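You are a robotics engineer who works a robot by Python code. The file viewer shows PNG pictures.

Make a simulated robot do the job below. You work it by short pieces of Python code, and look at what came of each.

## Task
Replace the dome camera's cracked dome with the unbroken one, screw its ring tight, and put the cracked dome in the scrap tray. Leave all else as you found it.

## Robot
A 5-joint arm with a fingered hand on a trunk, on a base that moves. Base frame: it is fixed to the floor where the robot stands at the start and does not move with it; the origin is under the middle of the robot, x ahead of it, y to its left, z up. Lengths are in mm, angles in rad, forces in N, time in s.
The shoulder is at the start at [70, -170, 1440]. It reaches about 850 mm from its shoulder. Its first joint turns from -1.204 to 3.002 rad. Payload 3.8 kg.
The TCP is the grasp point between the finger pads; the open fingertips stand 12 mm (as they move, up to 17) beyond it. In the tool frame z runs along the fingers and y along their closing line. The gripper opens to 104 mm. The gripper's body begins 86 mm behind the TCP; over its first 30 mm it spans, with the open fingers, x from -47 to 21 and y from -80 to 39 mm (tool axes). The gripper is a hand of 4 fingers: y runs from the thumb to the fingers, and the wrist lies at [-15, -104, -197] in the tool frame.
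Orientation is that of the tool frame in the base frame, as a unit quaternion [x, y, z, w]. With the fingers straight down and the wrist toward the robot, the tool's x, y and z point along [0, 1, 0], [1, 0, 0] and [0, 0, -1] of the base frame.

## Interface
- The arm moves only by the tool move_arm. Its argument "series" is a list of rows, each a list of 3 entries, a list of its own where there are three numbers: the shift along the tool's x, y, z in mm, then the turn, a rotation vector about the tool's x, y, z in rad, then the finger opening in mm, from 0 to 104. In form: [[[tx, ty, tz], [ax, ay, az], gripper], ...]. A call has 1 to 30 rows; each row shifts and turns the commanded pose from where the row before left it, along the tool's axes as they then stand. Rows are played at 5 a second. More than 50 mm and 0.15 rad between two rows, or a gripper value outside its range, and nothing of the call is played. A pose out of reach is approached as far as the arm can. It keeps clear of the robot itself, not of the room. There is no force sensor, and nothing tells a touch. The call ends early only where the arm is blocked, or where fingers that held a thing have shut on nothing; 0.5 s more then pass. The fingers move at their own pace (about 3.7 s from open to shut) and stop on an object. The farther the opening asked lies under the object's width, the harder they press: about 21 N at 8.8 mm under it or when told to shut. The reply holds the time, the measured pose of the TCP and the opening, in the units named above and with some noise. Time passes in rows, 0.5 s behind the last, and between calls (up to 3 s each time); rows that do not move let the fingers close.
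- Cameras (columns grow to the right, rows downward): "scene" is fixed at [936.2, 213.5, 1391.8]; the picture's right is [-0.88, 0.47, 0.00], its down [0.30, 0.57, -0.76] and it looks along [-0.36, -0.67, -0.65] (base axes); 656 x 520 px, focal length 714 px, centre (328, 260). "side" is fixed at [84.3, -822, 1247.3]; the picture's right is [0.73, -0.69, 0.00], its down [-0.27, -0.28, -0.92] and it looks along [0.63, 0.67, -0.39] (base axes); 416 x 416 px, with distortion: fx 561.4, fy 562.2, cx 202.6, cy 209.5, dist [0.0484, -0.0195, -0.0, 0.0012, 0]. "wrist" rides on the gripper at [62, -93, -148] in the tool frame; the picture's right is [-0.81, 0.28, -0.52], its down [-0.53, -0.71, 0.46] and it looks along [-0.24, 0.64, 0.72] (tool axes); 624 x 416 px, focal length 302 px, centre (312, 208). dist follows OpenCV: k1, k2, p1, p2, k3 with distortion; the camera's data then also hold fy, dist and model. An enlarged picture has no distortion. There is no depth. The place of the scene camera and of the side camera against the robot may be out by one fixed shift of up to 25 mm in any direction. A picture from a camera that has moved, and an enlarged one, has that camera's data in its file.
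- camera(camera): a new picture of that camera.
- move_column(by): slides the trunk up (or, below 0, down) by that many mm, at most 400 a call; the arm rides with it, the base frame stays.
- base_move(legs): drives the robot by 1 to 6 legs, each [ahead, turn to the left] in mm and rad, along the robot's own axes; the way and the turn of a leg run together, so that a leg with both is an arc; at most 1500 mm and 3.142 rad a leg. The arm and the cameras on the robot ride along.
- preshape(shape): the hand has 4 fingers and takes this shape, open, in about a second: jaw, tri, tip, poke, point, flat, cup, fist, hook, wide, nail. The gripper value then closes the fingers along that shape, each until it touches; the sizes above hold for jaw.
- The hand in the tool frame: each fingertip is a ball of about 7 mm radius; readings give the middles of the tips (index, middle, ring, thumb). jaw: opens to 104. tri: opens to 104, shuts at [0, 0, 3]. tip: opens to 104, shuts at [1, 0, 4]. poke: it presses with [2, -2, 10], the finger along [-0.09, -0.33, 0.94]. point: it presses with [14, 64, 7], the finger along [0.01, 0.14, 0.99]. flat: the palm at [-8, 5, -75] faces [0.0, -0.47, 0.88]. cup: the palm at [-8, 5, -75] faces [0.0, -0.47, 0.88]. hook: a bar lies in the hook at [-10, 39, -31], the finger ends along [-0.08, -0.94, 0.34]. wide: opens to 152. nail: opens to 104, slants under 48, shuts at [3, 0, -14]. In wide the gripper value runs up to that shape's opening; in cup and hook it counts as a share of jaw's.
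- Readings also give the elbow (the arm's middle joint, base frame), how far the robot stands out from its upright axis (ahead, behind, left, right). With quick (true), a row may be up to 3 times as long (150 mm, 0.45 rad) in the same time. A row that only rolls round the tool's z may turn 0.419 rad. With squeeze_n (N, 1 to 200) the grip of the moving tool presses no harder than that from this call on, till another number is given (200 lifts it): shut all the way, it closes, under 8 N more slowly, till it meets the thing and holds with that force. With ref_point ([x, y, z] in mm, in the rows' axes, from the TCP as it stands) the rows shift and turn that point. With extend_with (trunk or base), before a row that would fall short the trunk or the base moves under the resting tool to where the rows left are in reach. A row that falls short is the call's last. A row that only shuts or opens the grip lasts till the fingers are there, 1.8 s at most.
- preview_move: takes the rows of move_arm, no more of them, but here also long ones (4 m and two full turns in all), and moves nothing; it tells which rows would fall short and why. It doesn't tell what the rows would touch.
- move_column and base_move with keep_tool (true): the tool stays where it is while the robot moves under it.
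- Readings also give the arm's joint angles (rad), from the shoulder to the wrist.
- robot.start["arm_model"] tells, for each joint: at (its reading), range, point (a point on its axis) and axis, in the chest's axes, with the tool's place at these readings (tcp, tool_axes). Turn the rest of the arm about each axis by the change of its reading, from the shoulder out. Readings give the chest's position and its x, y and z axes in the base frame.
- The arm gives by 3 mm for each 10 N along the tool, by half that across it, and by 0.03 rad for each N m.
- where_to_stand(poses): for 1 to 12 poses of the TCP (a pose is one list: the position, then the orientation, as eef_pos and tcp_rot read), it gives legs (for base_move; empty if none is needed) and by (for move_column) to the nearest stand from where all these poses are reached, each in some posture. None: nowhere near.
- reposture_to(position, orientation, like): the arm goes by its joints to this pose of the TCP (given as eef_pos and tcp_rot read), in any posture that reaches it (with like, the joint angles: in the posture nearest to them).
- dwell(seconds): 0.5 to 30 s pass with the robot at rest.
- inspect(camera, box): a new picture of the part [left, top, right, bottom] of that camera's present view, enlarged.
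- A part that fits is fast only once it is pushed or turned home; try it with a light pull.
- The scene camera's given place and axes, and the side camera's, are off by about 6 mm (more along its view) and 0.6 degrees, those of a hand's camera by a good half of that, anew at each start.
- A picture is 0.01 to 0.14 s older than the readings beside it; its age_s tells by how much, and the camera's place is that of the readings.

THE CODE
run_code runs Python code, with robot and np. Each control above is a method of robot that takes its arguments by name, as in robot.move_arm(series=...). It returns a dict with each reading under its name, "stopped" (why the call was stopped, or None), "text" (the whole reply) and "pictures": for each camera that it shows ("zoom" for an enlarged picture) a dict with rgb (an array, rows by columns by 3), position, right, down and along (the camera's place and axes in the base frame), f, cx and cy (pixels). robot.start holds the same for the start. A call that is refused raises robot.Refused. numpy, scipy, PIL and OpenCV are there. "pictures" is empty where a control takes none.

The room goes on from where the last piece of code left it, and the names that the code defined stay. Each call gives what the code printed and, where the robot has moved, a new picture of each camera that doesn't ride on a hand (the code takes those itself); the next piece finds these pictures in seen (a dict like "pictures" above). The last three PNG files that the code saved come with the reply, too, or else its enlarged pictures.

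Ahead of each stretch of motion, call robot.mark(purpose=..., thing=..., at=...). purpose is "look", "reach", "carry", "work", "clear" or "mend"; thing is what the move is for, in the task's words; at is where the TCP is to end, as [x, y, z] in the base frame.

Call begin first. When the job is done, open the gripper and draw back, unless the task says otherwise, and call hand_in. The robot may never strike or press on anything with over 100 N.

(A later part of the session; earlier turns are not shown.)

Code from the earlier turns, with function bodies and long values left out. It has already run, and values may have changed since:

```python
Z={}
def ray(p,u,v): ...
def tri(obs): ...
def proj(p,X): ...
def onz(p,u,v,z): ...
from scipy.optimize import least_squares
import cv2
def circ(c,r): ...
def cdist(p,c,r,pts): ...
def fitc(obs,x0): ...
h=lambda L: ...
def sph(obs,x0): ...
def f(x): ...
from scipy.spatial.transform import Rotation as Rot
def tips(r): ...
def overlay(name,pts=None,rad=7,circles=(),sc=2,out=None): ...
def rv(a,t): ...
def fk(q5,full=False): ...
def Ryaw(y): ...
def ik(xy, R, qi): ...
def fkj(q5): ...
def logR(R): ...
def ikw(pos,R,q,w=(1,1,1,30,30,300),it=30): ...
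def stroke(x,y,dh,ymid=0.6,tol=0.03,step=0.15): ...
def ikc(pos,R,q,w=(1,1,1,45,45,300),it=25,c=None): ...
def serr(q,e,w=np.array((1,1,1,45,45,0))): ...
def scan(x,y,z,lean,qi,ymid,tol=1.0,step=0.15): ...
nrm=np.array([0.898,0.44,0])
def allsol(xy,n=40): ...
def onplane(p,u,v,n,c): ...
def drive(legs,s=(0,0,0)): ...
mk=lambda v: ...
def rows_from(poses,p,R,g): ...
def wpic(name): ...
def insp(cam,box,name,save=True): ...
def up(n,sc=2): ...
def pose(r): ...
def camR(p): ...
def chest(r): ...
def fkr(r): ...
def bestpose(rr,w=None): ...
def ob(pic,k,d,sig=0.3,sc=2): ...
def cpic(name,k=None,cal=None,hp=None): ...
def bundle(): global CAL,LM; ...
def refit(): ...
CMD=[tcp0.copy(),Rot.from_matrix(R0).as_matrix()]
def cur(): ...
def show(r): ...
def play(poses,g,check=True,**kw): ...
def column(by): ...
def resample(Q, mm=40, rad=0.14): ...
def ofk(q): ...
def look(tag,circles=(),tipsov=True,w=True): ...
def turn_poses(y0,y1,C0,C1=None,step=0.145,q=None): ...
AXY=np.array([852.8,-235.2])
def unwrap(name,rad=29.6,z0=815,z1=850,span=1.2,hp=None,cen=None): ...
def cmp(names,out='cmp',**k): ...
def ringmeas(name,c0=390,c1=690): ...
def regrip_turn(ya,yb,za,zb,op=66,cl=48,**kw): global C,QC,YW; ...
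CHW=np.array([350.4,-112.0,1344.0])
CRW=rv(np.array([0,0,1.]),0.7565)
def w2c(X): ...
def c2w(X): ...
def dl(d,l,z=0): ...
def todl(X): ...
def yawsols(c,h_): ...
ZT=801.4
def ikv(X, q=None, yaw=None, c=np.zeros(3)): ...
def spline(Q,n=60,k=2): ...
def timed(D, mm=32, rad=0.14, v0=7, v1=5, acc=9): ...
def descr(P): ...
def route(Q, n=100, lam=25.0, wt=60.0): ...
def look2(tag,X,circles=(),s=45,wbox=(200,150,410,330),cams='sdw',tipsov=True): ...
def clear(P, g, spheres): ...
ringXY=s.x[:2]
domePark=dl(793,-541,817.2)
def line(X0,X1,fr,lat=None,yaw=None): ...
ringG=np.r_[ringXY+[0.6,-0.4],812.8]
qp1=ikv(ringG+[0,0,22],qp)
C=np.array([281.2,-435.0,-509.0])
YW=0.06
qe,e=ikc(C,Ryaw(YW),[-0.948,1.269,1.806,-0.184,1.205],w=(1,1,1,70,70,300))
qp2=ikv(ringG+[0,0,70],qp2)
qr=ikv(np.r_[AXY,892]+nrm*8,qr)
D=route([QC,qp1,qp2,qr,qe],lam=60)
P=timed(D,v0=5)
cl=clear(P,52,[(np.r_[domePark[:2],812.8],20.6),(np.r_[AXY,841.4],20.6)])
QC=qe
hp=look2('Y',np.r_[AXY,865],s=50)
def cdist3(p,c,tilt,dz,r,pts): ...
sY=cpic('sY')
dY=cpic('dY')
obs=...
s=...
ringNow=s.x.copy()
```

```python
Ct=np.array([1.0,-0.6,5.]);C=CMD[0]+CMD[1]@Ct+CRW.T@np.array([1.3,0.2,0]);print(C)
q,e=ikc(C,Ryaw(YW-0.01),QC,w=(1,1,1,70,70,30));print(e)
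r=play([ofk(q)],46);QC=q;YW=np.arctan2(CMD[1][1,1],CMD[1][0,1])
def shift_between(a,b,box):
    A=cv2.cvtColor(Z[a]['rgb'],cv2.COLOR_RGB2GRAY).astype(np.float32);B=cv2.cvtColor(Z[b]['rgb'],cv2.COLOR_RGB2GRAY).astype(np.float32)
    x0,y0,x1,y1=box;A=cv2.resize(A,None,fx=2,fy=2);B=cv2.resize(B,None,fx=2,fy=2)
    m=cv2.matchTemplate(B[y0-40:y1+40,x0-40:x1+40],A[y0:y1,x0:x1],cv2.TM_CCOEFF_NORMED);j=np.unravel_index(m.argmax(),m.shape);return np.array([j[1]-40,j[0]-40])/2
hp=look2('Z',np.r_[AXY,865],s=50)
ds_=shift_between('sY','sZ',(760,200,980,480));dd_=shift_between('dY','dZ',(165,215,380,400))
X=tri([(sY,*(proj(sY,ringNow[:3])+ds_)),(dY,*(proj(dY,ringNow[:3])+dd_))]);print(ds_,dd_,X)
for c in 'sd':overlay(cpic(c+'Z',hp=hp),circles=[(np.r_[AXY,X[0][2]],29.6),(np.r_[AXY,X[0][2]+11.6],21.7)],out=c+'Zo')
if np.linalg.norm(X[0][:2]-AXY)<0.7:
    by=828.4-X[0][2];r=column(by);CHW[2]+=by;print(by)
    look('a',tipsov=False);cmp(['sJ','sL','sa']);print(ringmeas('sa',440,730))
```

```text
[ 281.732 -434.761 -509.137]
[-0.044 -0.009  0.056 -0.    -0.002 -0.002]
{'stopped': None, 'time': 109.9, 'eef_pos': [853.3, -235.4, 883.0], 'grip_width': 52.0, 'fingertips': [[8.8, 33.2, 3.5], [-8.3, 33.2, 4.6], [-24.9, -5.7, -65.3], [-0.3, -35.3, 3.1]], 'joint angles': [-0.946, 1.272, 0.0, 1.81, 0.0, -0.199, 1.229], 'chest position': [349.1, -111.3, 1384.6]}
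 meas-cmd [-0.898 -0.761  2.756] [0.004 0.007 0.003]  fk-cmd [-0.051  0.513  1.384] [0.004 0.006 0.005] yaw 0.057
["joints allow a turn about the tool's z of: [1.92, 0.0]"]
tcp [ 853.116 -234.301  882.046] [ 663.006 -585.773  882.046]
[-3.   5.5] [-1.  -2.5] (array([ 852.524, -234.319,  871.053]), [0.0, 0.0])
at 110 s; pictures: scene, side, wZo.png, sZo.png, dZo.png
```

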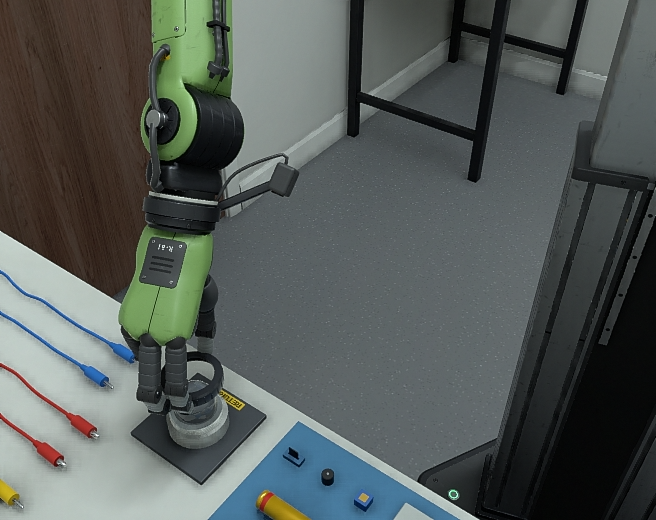

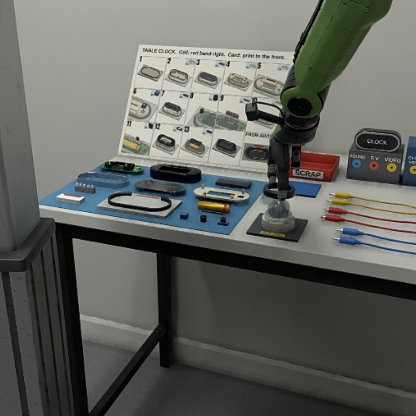

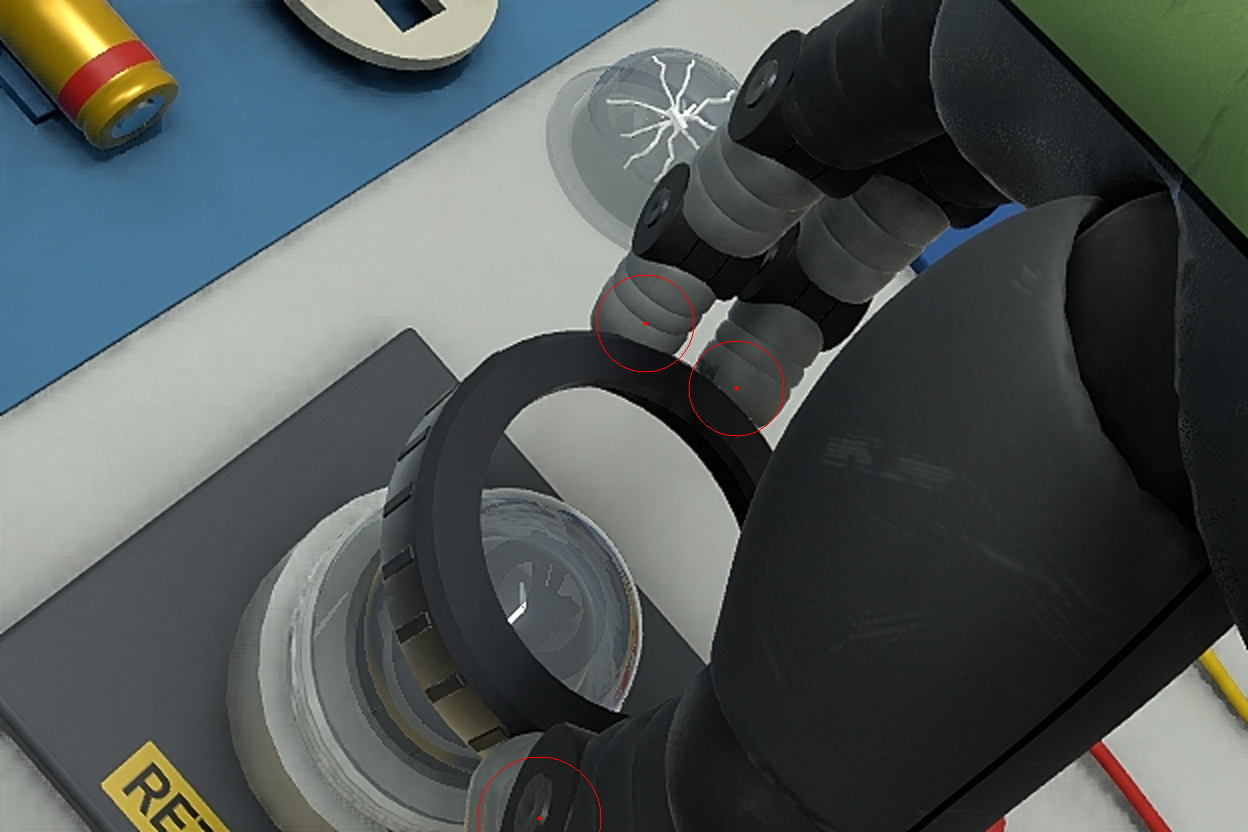

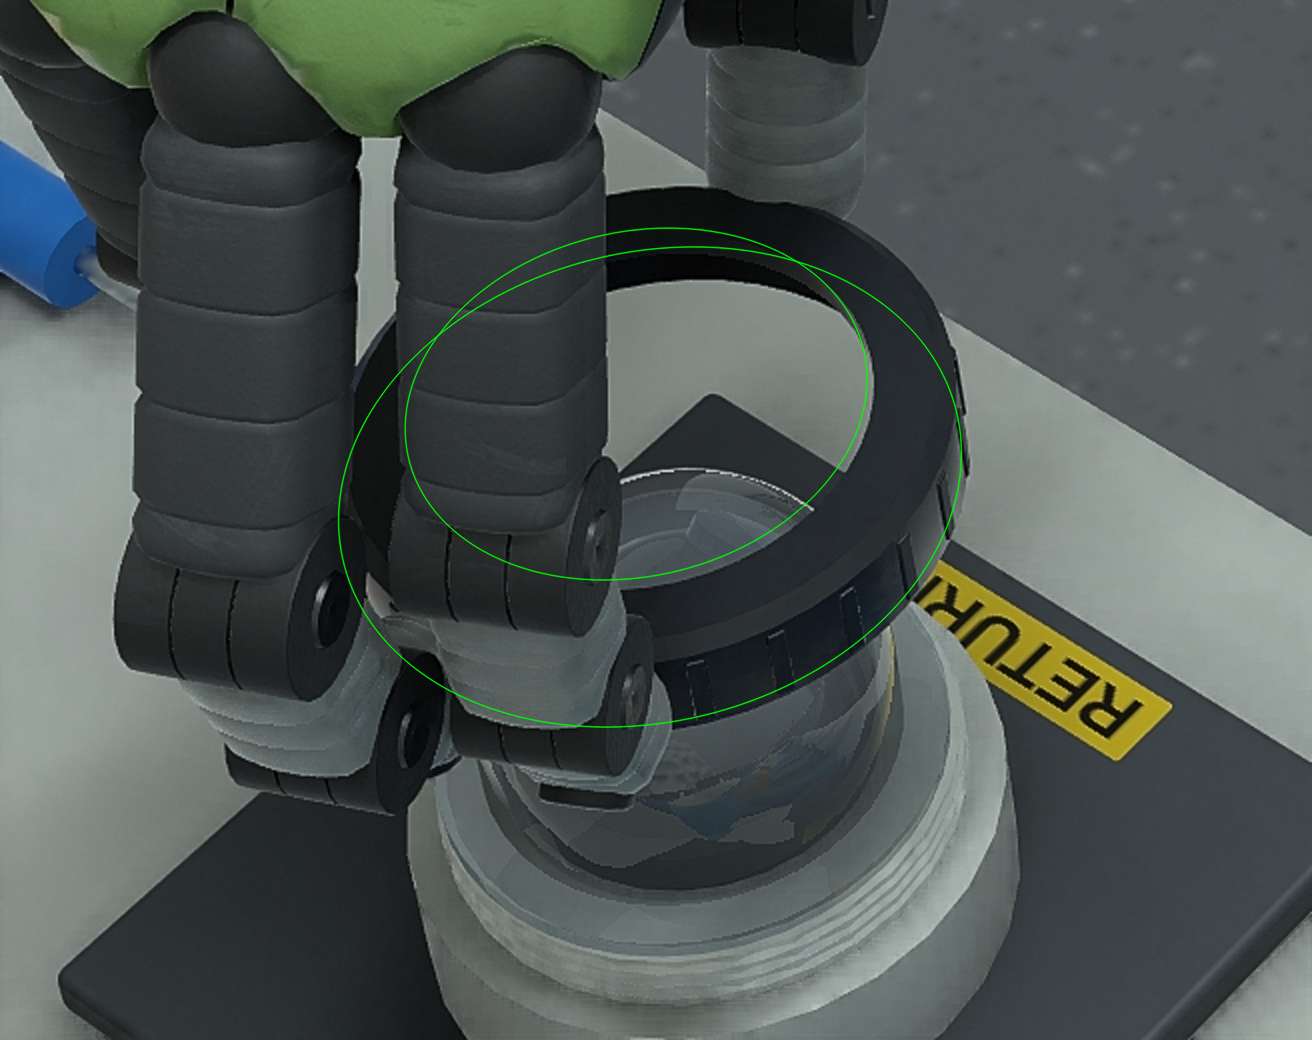

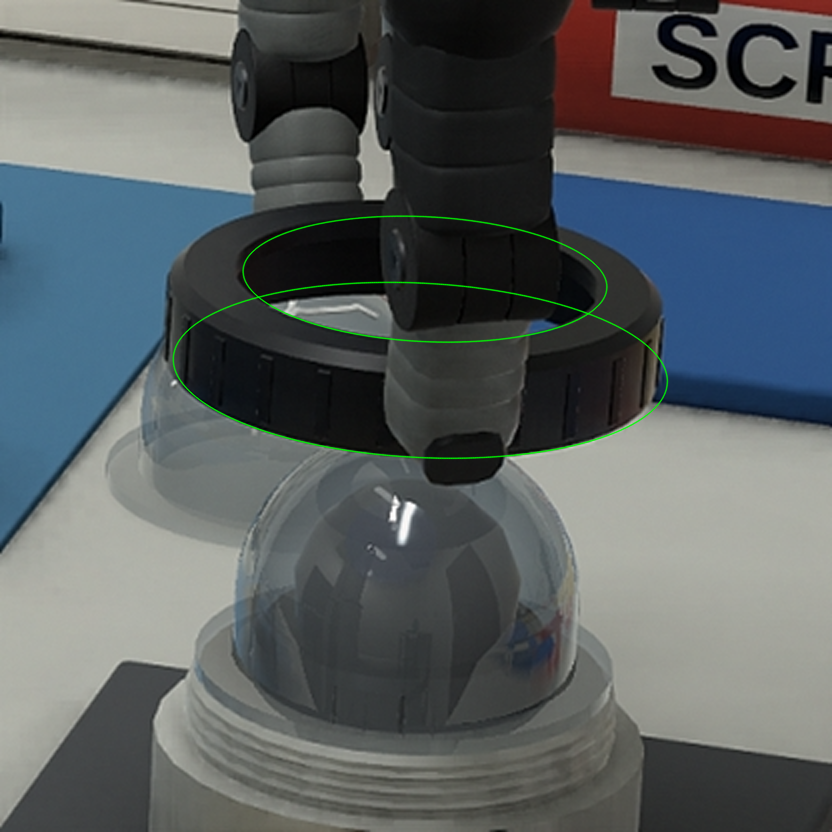

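```python
print([round(float(np.linalg.norm(onz(cpic('sRing'),*h([u,v]),ZT)[:2]-ringXY)),2) for u,v in [(440,425),(490,388),(560,353),(660,316),(760,306),(820,310)]])
```

```text
[26.6, 26.58, 26.31, 26.62, 26.58, 26.67]
at 110 s; pictures: none, as the robot has not moved
```

```python
C=C+CRW.T@np.array([0.3,-0.8,0]);q,e=ikc(C,Ryaw(YW),QC,w=(1,1,1,70,70,30));print(e)
r=play([ofk(q)],46);QC=q;YW=np.arctan2(CMD[1][1,1],CMD[1][0,1])
hp=look2('Z',np.r_[AXY,865],s=50)
ds_=shift_between('sY','sZ',(760,200,980,480));dd_=shift_between('dY','dZ',(165,215,380,400))
X=tri([(sY,*(proj(sY,ringNow[:3])+ds_)),(dY,*(proj(dY,ringNow[:3])+dd_))]);print(ds_,dd_,X)
for c in 'sd':overlay(cpic(c+'Z',hp=hp),circles=[(np.r_[AXY,X[0][2]],29.6),(np.r_[AXY,X[0][2]+11.6],21.7)],out=c+'Zo')
if np.linalg.norm(X[0][:2]-AXY)<0.75:
    by=828.4-X[0][2];r=column(by);CHW[2]+=by;print(by)
    look('a',tipsov=False);cmp(['sJ','sL','sa']);print(ringmeas('sa',440,730))
```

```text
[-0.071 -0.015  0.092 -0.    -0.003 -0.003]
{'stopped': None, 'time': 110.4, 'eef_pos': [853.9, -235.9, 880.8], 'grip_width': 52.0, 'fingertips': [[8.8, 33.2, 3.5], [-8.3, 33.2, 4.6], [-24.9, -5.7, -65.3], [-0.3, -35.3, 3.1]], 'joint angles': [-0.946, 1.271, 0.0, 1.806, 0.0, -0.197, 1.227], 'chest position': [349.0, -111.4, 1384.6]}
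 meas-cmd [-0.405 -0.753  0.574] [ 0.003  0.007 -0.   ]  fk-cmd [-0.268 -0.156  0.836] [0.002 0.006 0.002] yaw 0.057
["joints allow a turn about the tool's z of: [1.92, 0.0]"]
tcp [ 853.659 -235.531  880.826] [ 662.952 -587.117  880.826]
[-4.5  3.5] [2. 1.] (array([ 852.477, -235.377,  870.471]), [0.1, 0.1])
{'stopped': None, 'time': 111.6, 'eef_pos': [854.6, -235.6, 841.1], 'grip_width': 51.6, 'fingertips': [[8.8, 33.2, 3.5], [-8.3, 33.2, 4.6], [-24.9, -5.7, -65.3], [-0.3, -35.3, 3.1]], 'joint angles': [-0.941, 1.26, 0.0, 1.801, 0.0, -0.194, 1.215], 'chest position': [349.8, -111.2, 1345.8]}
 meas-cmd [-0.277 -0.561 -0.295] [ 0.    -0.001  0.001]  fk-cmd [-0.583 -0.985 -0.434] [-0.     0.001  0.002] yaw 0.057
-42.07141965509902
tcp [ 854.575 -235.336  840.533]
(829.22, 1.1)
at 112 s; pictures: scene, side, dao.png, wao.png, cmp.png
```

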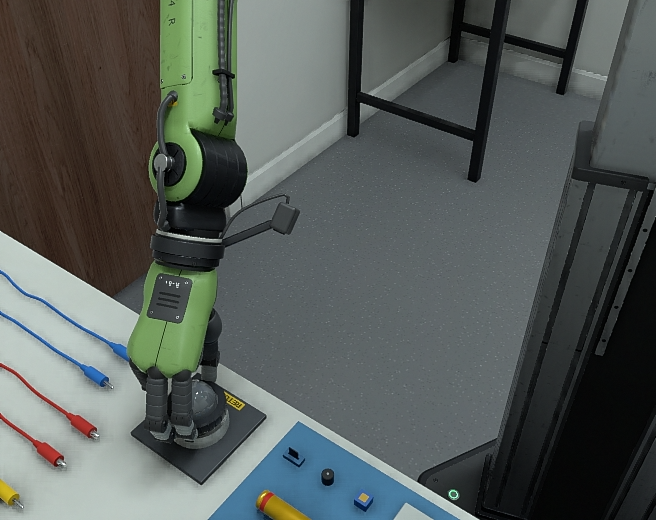

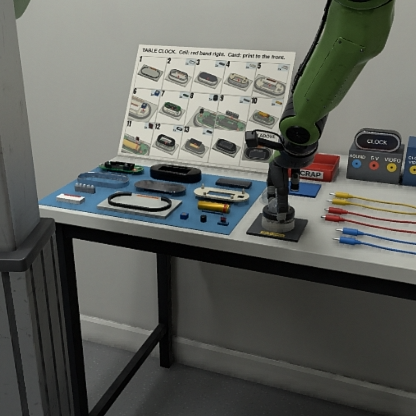

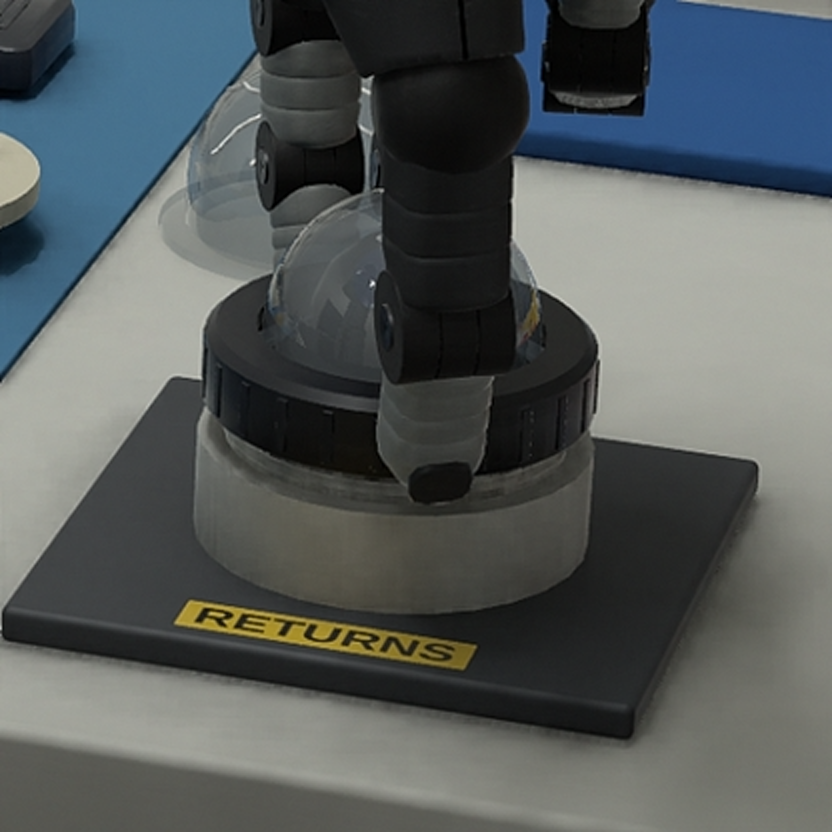

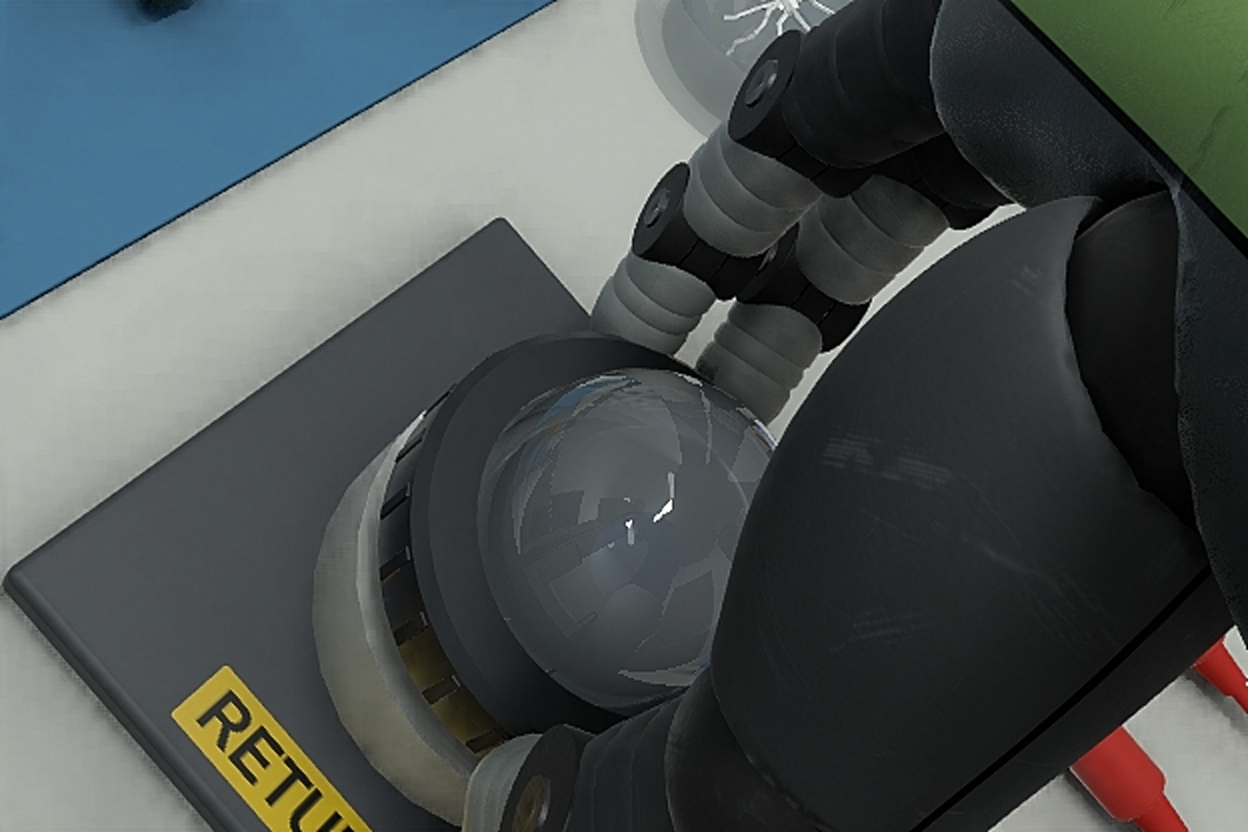

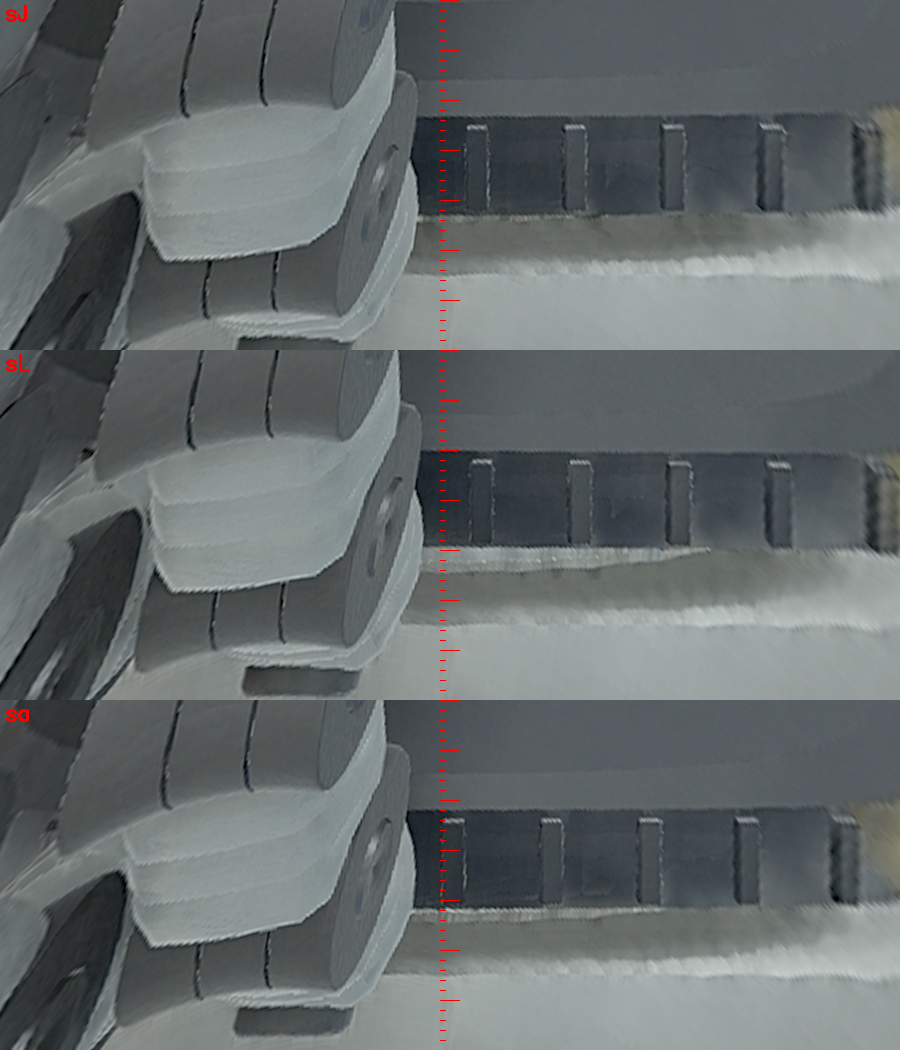

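```python
robot.mark(purpose='work',thing="the dome camera's ring",at=[852.8,-235.2,834.])
Ca=np.array([281.0,-435.1,-510.3]);Cb=np.array([280.8,-434.8,-511.6])
P,q,E=turn_poses(YW,-1.98,Ca,Cb,step=0.148);print(E)
r=play(P,46);QC=q;YW=-1.98;C=Cb
look('b',tipsov=False);cmp(['sJ','sa','sb']);print(ringmeas('sb',300,600),ringmeas('sA',300,600))
```

```text
[0.6, 0.7, 0.5, 0.2, 0.0, 0.2, 0.1, 0.0, 0.2, 0.4, 0.4, 0.3, 0.0, 0.5]
{'stopped': None, 'time': 114.8, 'eef_pos': [851.9, -235.4, 838.6], 'grip_width': 52.2, 'fingertips': [[8.6, 34.5, 4.2], [-8.1, 33.3, 4.4], [-24.7, -4.4, -65.8], [0.8, -34.5, 3.3]], 'joint angles': [-0.26, 0.597, 0.0, 1.857, 0.0, -1.881, 2.051], 'chest position': [350.0, -111.2, 1345.8]}
 meas-cmd [ 0.287 -0.119 -0.318] [-0.003 -0.001  0.004]  fk-cmd [ 1.493 -0.483  0.87 ] [-0.001 -0.004  0.004] yaw -1.976
["joints allow a turn about the tool's z of: [0.0, 0.0]"]
tcp [ 852.607 -235.287  838.623]
(828.47, 7.2) (824.15, 4.6)
at 115 s; pictures: scene, side, dbo.png, wbo.png, cmp.png
```

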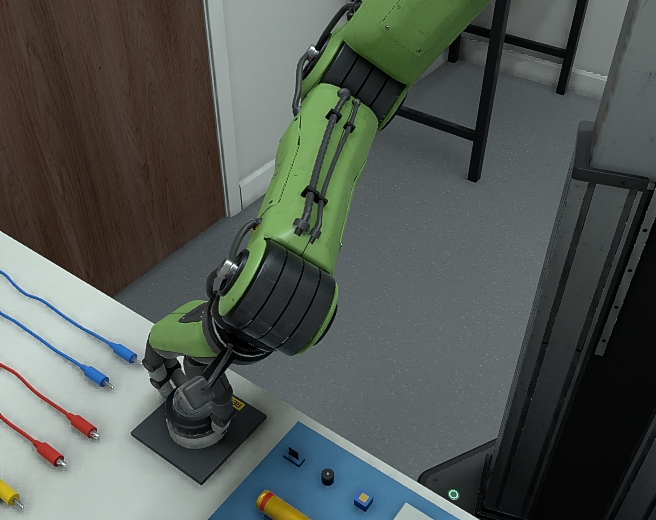

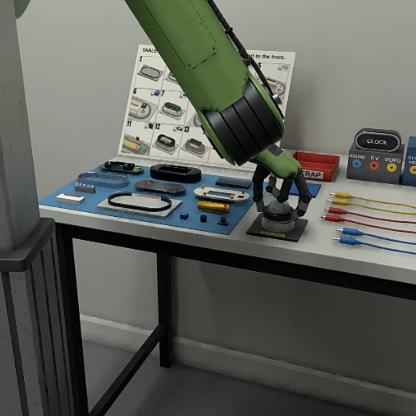

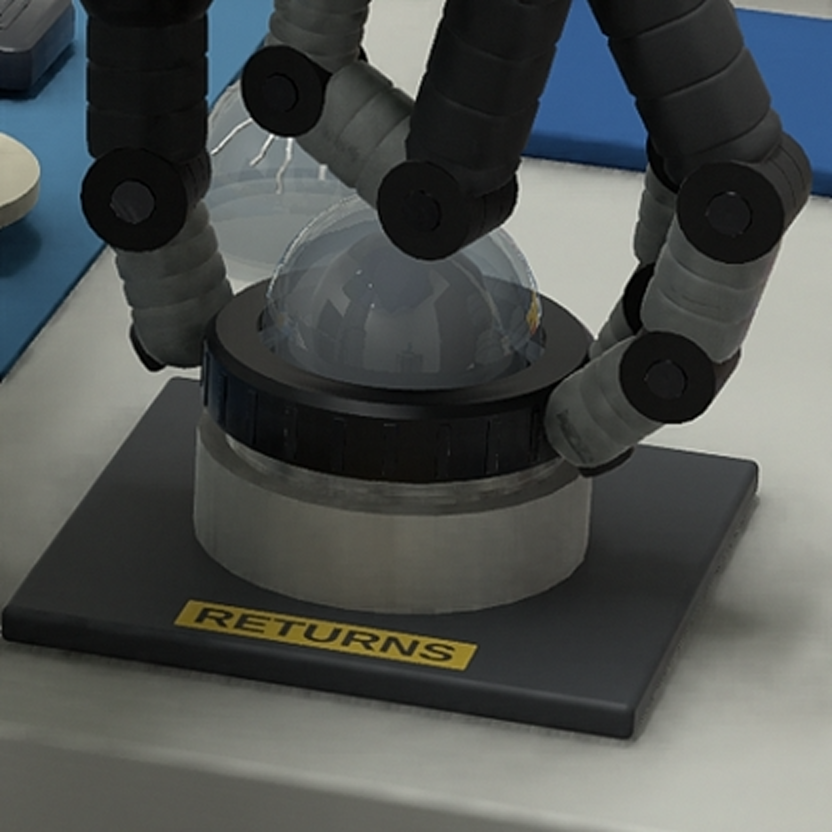

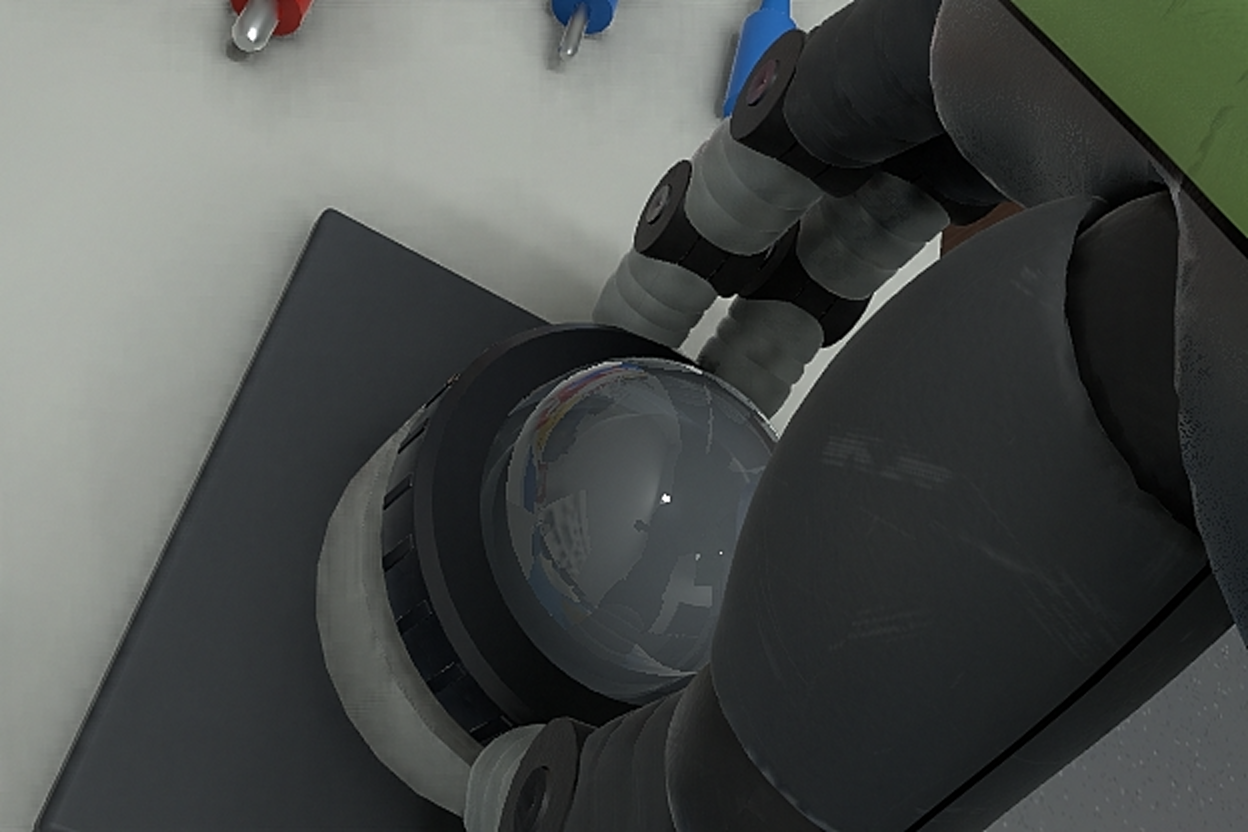

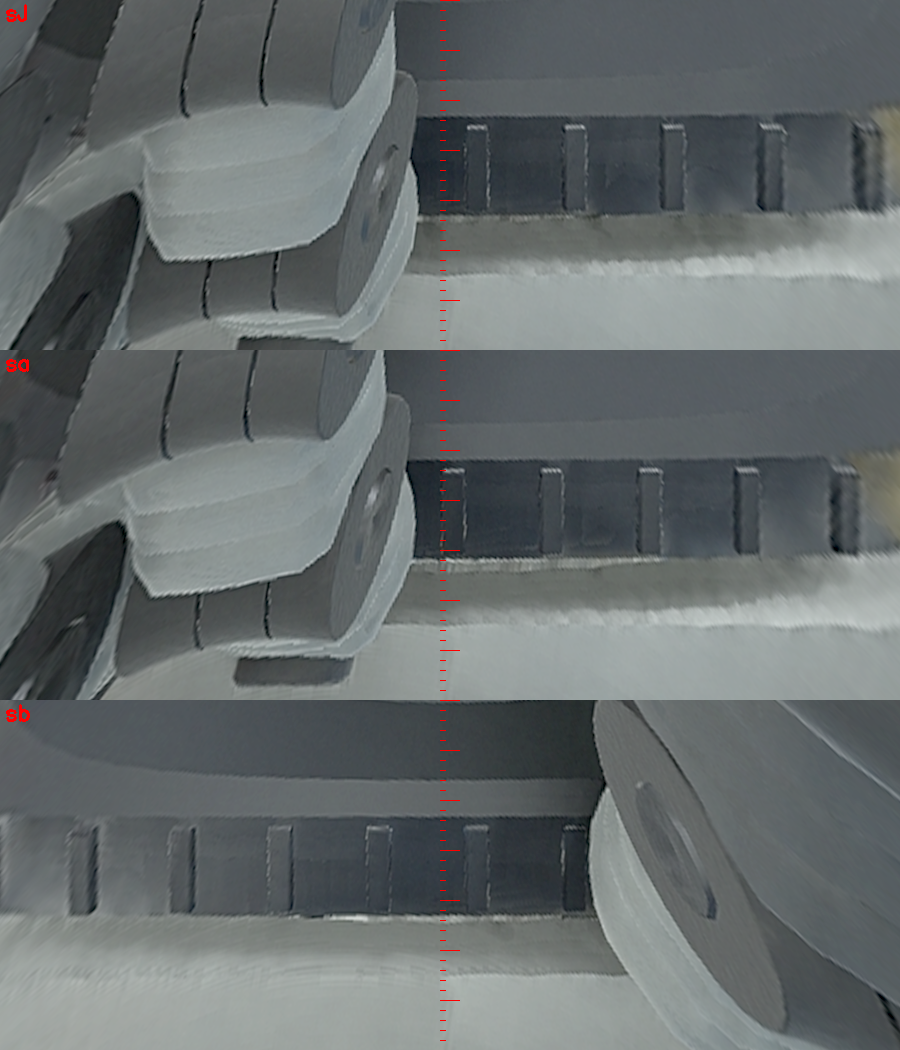

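```python
r=play([tuple(CMD)],66)
r=column(-3.5);CHW[2]-=3.5
Ct=np.array([0.3,0,5.])
def tighten(ya,yb,za,zb,opened=False,**kw):
    global QC,YW,C
    Ca=np.r_[C[:2],za];Cb=np.r_[C[:2],zb]
    P0=[] if opened else [(CMD[0].copy(),CMD[1].copy())]
    P1,q,E1=turn_poses(YW,ya,C,Ca,step=0.148)
    P2,q,E2=turn_poses(ya,yb,Ca,Cb,step=0.148,q=q);print(max(E1),E2)
    r=play(P0+P1+[P1[-1]]+P2,[66]*(len(P0)+len(P1))+[46]*(1+len(P2)),**kw);QC=q;YW=yb;C=Cb;return r
r=tighten(0.08,-1.98,-509.6,-510.8,opened=True,squeeze_n=200)
look('c',tipsov=False);cmp(['sA','sb','sc']);print(ringmeas('sc',270,565),ringmeas('sb',270,565),ringmeas('sA',270,565))
```

```text
{'stopped': None, 'time': 116.1, 'eef_pos': [851.2, -236.5, 838.1], 'grip_width': 66.8, 'fingertips': [[9.0, 40.2, 4.1], [-7.7, 40.1, 4.0], [-25.4, -7.3, -56.9], [0.4, -41.0, 3.3]], 'joint angles': [-0.265, 0.595, 0.0, 1.855, 0.0, -1.878, 2.053], 'chest position': [349.5, -111.6, 1345.8]}
 meas-cmd [-0.609 -0.495 -0.964] [-0.001 -0.002  0.004]  fk-cmd [-0.928  0.036 -1.187] [ 0.001 -0.001  0.003] yaw -1.977
["joints allow a turn about the tool's z of: [0.0, 0.0]"]
{'stopped': None, 'time': 116.8, 'eef_pos': [851.2, -236.1, 834.1], 'grip_width': 66.8, 'fingertips': [[8.0, 40.3, 3.9], [-7.7, 40.1, 4.0], [-24.8, -6.9, -56.4], [0.4, -41.0, 3.3]], 'joint angles': [-0.264, 0.597, 0.0, 1.857, 0.0, -1.881, 2.053], 'chest position': [348.7, -111.3, 1341.3]}
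 meas-cmd [ 0.103 -1.057 -0.356] [-0.002  0.001  0.004]  fk-cmd [-0.478 -0.533  0.048] [-0.001 -0.001  0.003] yaw -1.977
0.9 [0.8, 0.9, 0.7, 0.3, 0.0, 0.1, 0.1, 0.0, 0.2, 0.4, 0.4, 0.4, 0.1, 0.5]
{'stopped': None, 'time': 124.2, 'eef_pos': [853.8, -235.3, 834.6], 'grip_width': 50.9, 'fingertips': [[9.7, 33.2, 4.0], [-7.4, 33.3, 3.7], [-24.8, -4.8, -65.6], [2.1, -34.3, 3.3]], 'joint angles': [-0.257, 0.597, 0.0, 1.855, 0.0, -1.885, 2.054], 'chest position': [350.6, -110.7, 1341.2]}
 meas-cmd [ 0.469 -1.902 -0.012] [-0.003 -0.005 -0.002]  fk-cmd [ 0.881 -1.22   0.486] [-0.003 -0.004 -0.001] yaw -1.981
["joints allow a turn about the tool's z of: [0.0, 0.0]"]
tcp [ 853.909 -234.769  834.887]
(827.83, 3.7) (828.48, 3.5) (824.14, 4.9)
at 124 s; pictures: scene, side, dco.png, wco.png, cmp.png
```

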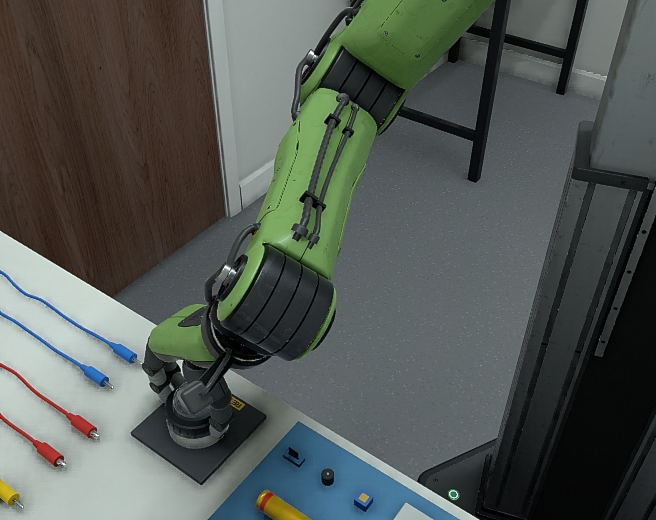

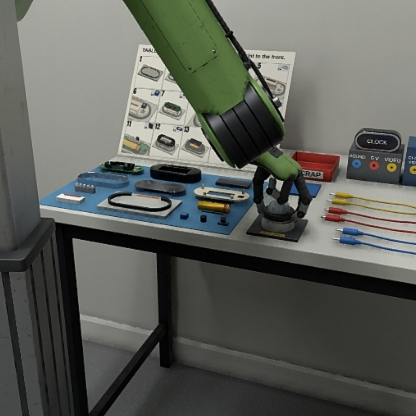

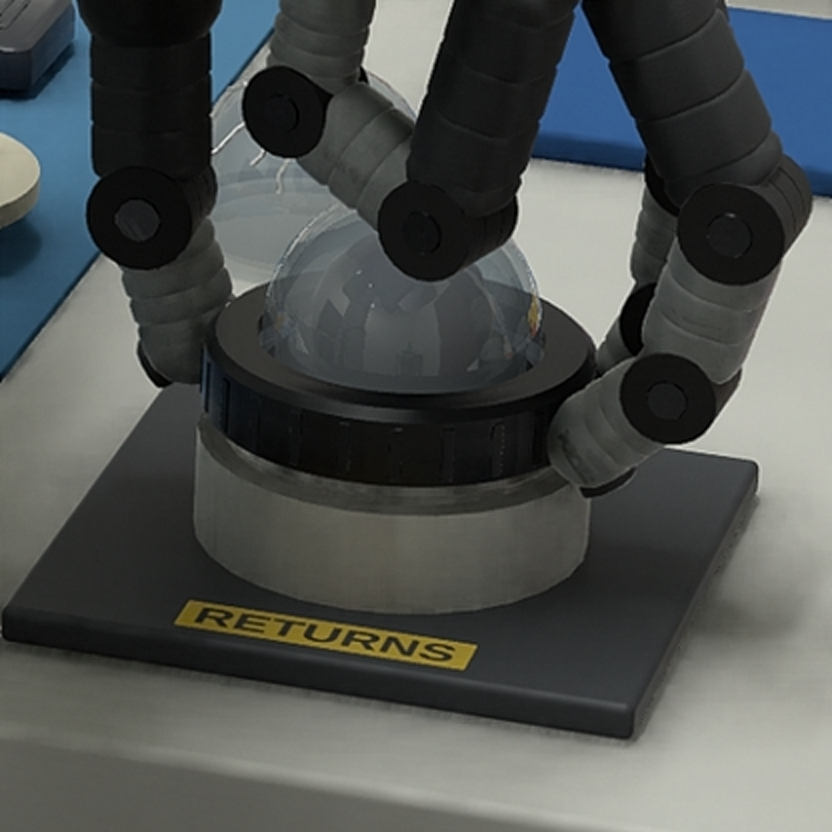

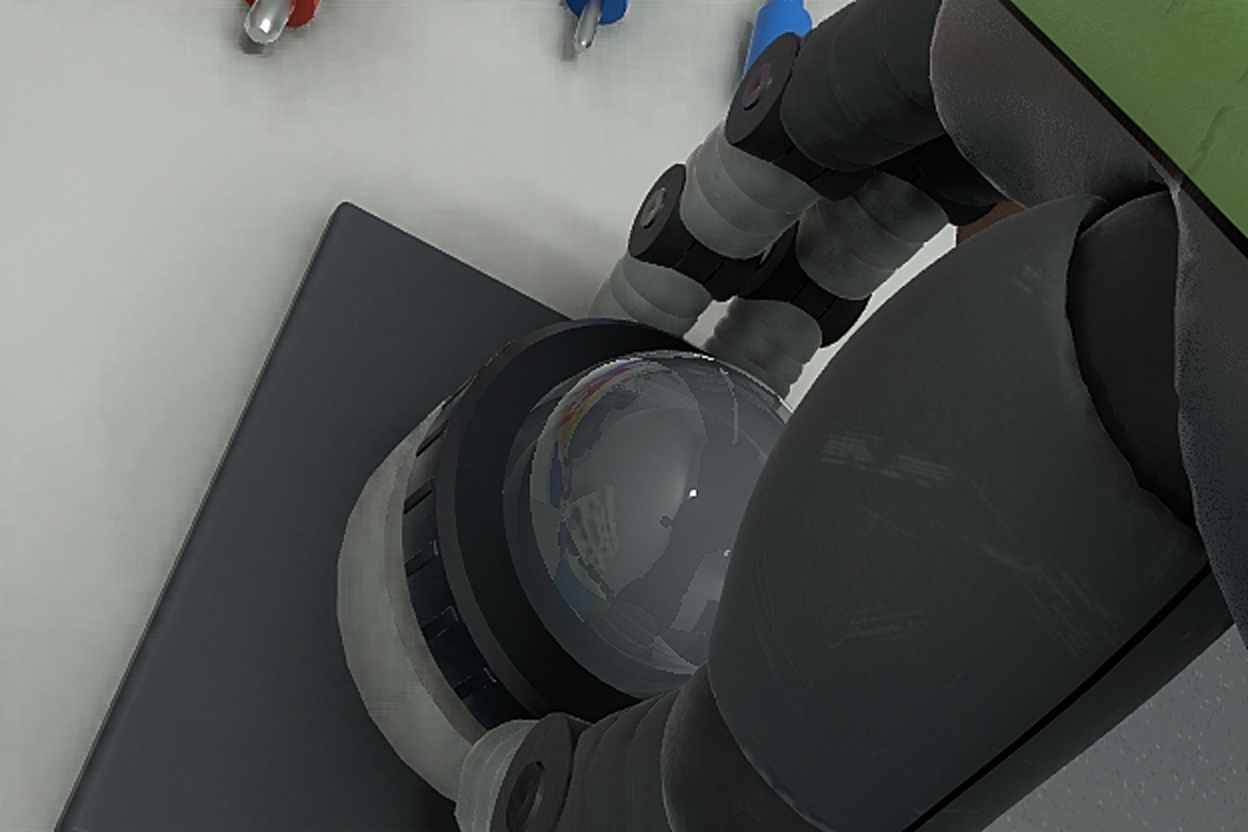

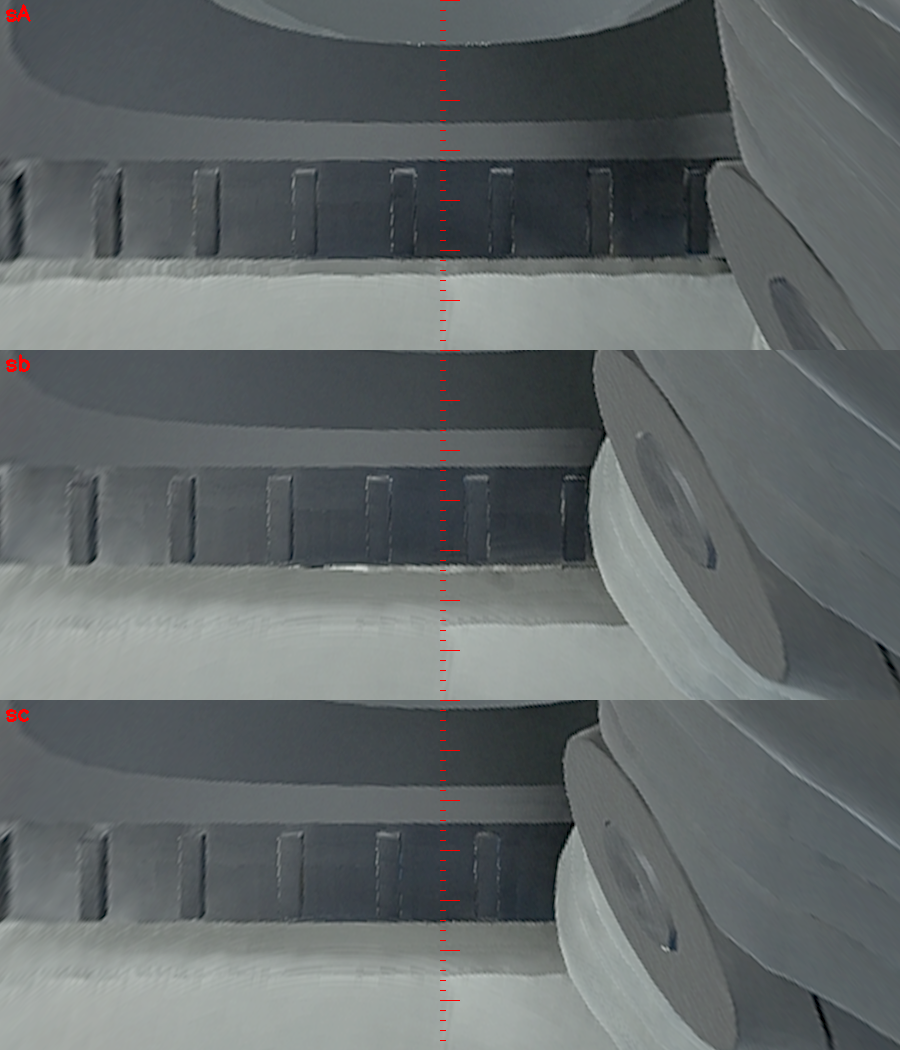

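```python
last=827.83
for i,(za,zb) in enumerate([(-509.8,-510.8),(-510.2,-511.2),(-510.6,-511.6)]):
    r=tighten(0.08,-1.98,za,zb)
    insp('scene',[143,362,253,449],'se%d'%i,0);z=ringmeas('se%d'%i,230,525);print('ring',z)
    if r['stopped'] or not 0.5<last-z[0]<0.8: break
    last=z[0]
look('f',tipsov=False);cmp(['sA','sc','sf'])
```

```text
0.9 [0.8, 0.9, 0.6, 0.3, 0.0, 0.1, 0.1, 0.0, 0.2, 0.4, 0.4, 0.4, 0.1, 0.5]
{'stopped': None, 'time': 132.5, 'eef_pos': [852.3, -234.7, 834.9], 'grip_width': 51.5, 'fingertips': [[9.4, 34.4, 3.9], [-7.4, 33.3, 3.7], [-24.8, -4.8, -65.6], [2.6, -32.6, 3.4]], 'joint angles': [-0.258, 0.595, 0.0, 1.859, 0.0, -1.885, 2.054], 'chest position': [350.3, -111.9, 1341.3]}
 meas-cmd [ 0.36   0.244 -0.087] [ 0.001 -0.004 -0.003]  fk-cmd [1.152 0.332 0.56 ] [-0.    -0.006  0.   ] yaw -1.98
["joints allow a turn about the tool's z of: [0.0, 0.0]"]
ring (827.13, 4.5)
0.8 [0.7, 0.8, 0.6, 0.3, 0.0, 0.1, 0.1, 0.0, 0.2, 0.4, 0.5, 0.4, 0.1, 0.5]
{'stopped': None, 'time': 140.6, 'eef_pos': [853.8, -234.6, 833.0], 'grip_width': 50.9, 'fingertips': [[9.2, 33.0, 4.1], [-7.4, 33.3, 3.7], [-24.8, -4.8, -65.6], [1.4, -33.1, 3.0]], 'joint angles': [-0.258, 0.597, 0.0, 1.854, 0.0, -1.885, 2.054], 'chest position': [350.6, -111.5, 1341.3]}
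 meas-cmd [ 1.239 -0.79  -1.475] [-0.003 -0.002 -0.003]  fk-cmd [ 0.149 -1.385  0.474] [-0.003 -0.002 -0.002] yaw -1.982
["joints allow a turn about the tool's z of: [0.0, 0.0]"]
ring (826.5, 5.0)
0.8 [0.6, 0.8, 0.6, 0.3, 0.0, 0.1, 0.1, 0.1, 0.3, 0.4, 0.5, 0.4, 0.1, 0.4]
{'stopped': None, 'time': 148.7, 'eef_pos': [854.4, -235.7, 833.4], 'grip_width': 50.6, 'fingertips': [[9.2, 33.0, 4.1], [-9.6, 34.2, 3.5], [-24.8, -4.9, -65.1], [1.4, -33.1, 3.0]], 'joint angles': [-0.258, 0.595, 0.0, 1.854, 0.0, -1.88, 2.051], 'chest position': [350.8, -111.5, 1341.3]}
 meas-cmd [ 0.851 -1.882 -0.616] [-0.004 -0.004  0.001]  fk-cmd [ 1.027 -0.367  0.139] [-0.    -0.004  0.003] yaw -1.977
["joints allow a turn about the tool's z of: [0.0, 0.0]"]
ring (825.84, 3.7)
tcp [ 853.772 -235.101  833.498]
at 149 s; pictures: scene, side, dfo.png, wfo.png, cmp.png
```

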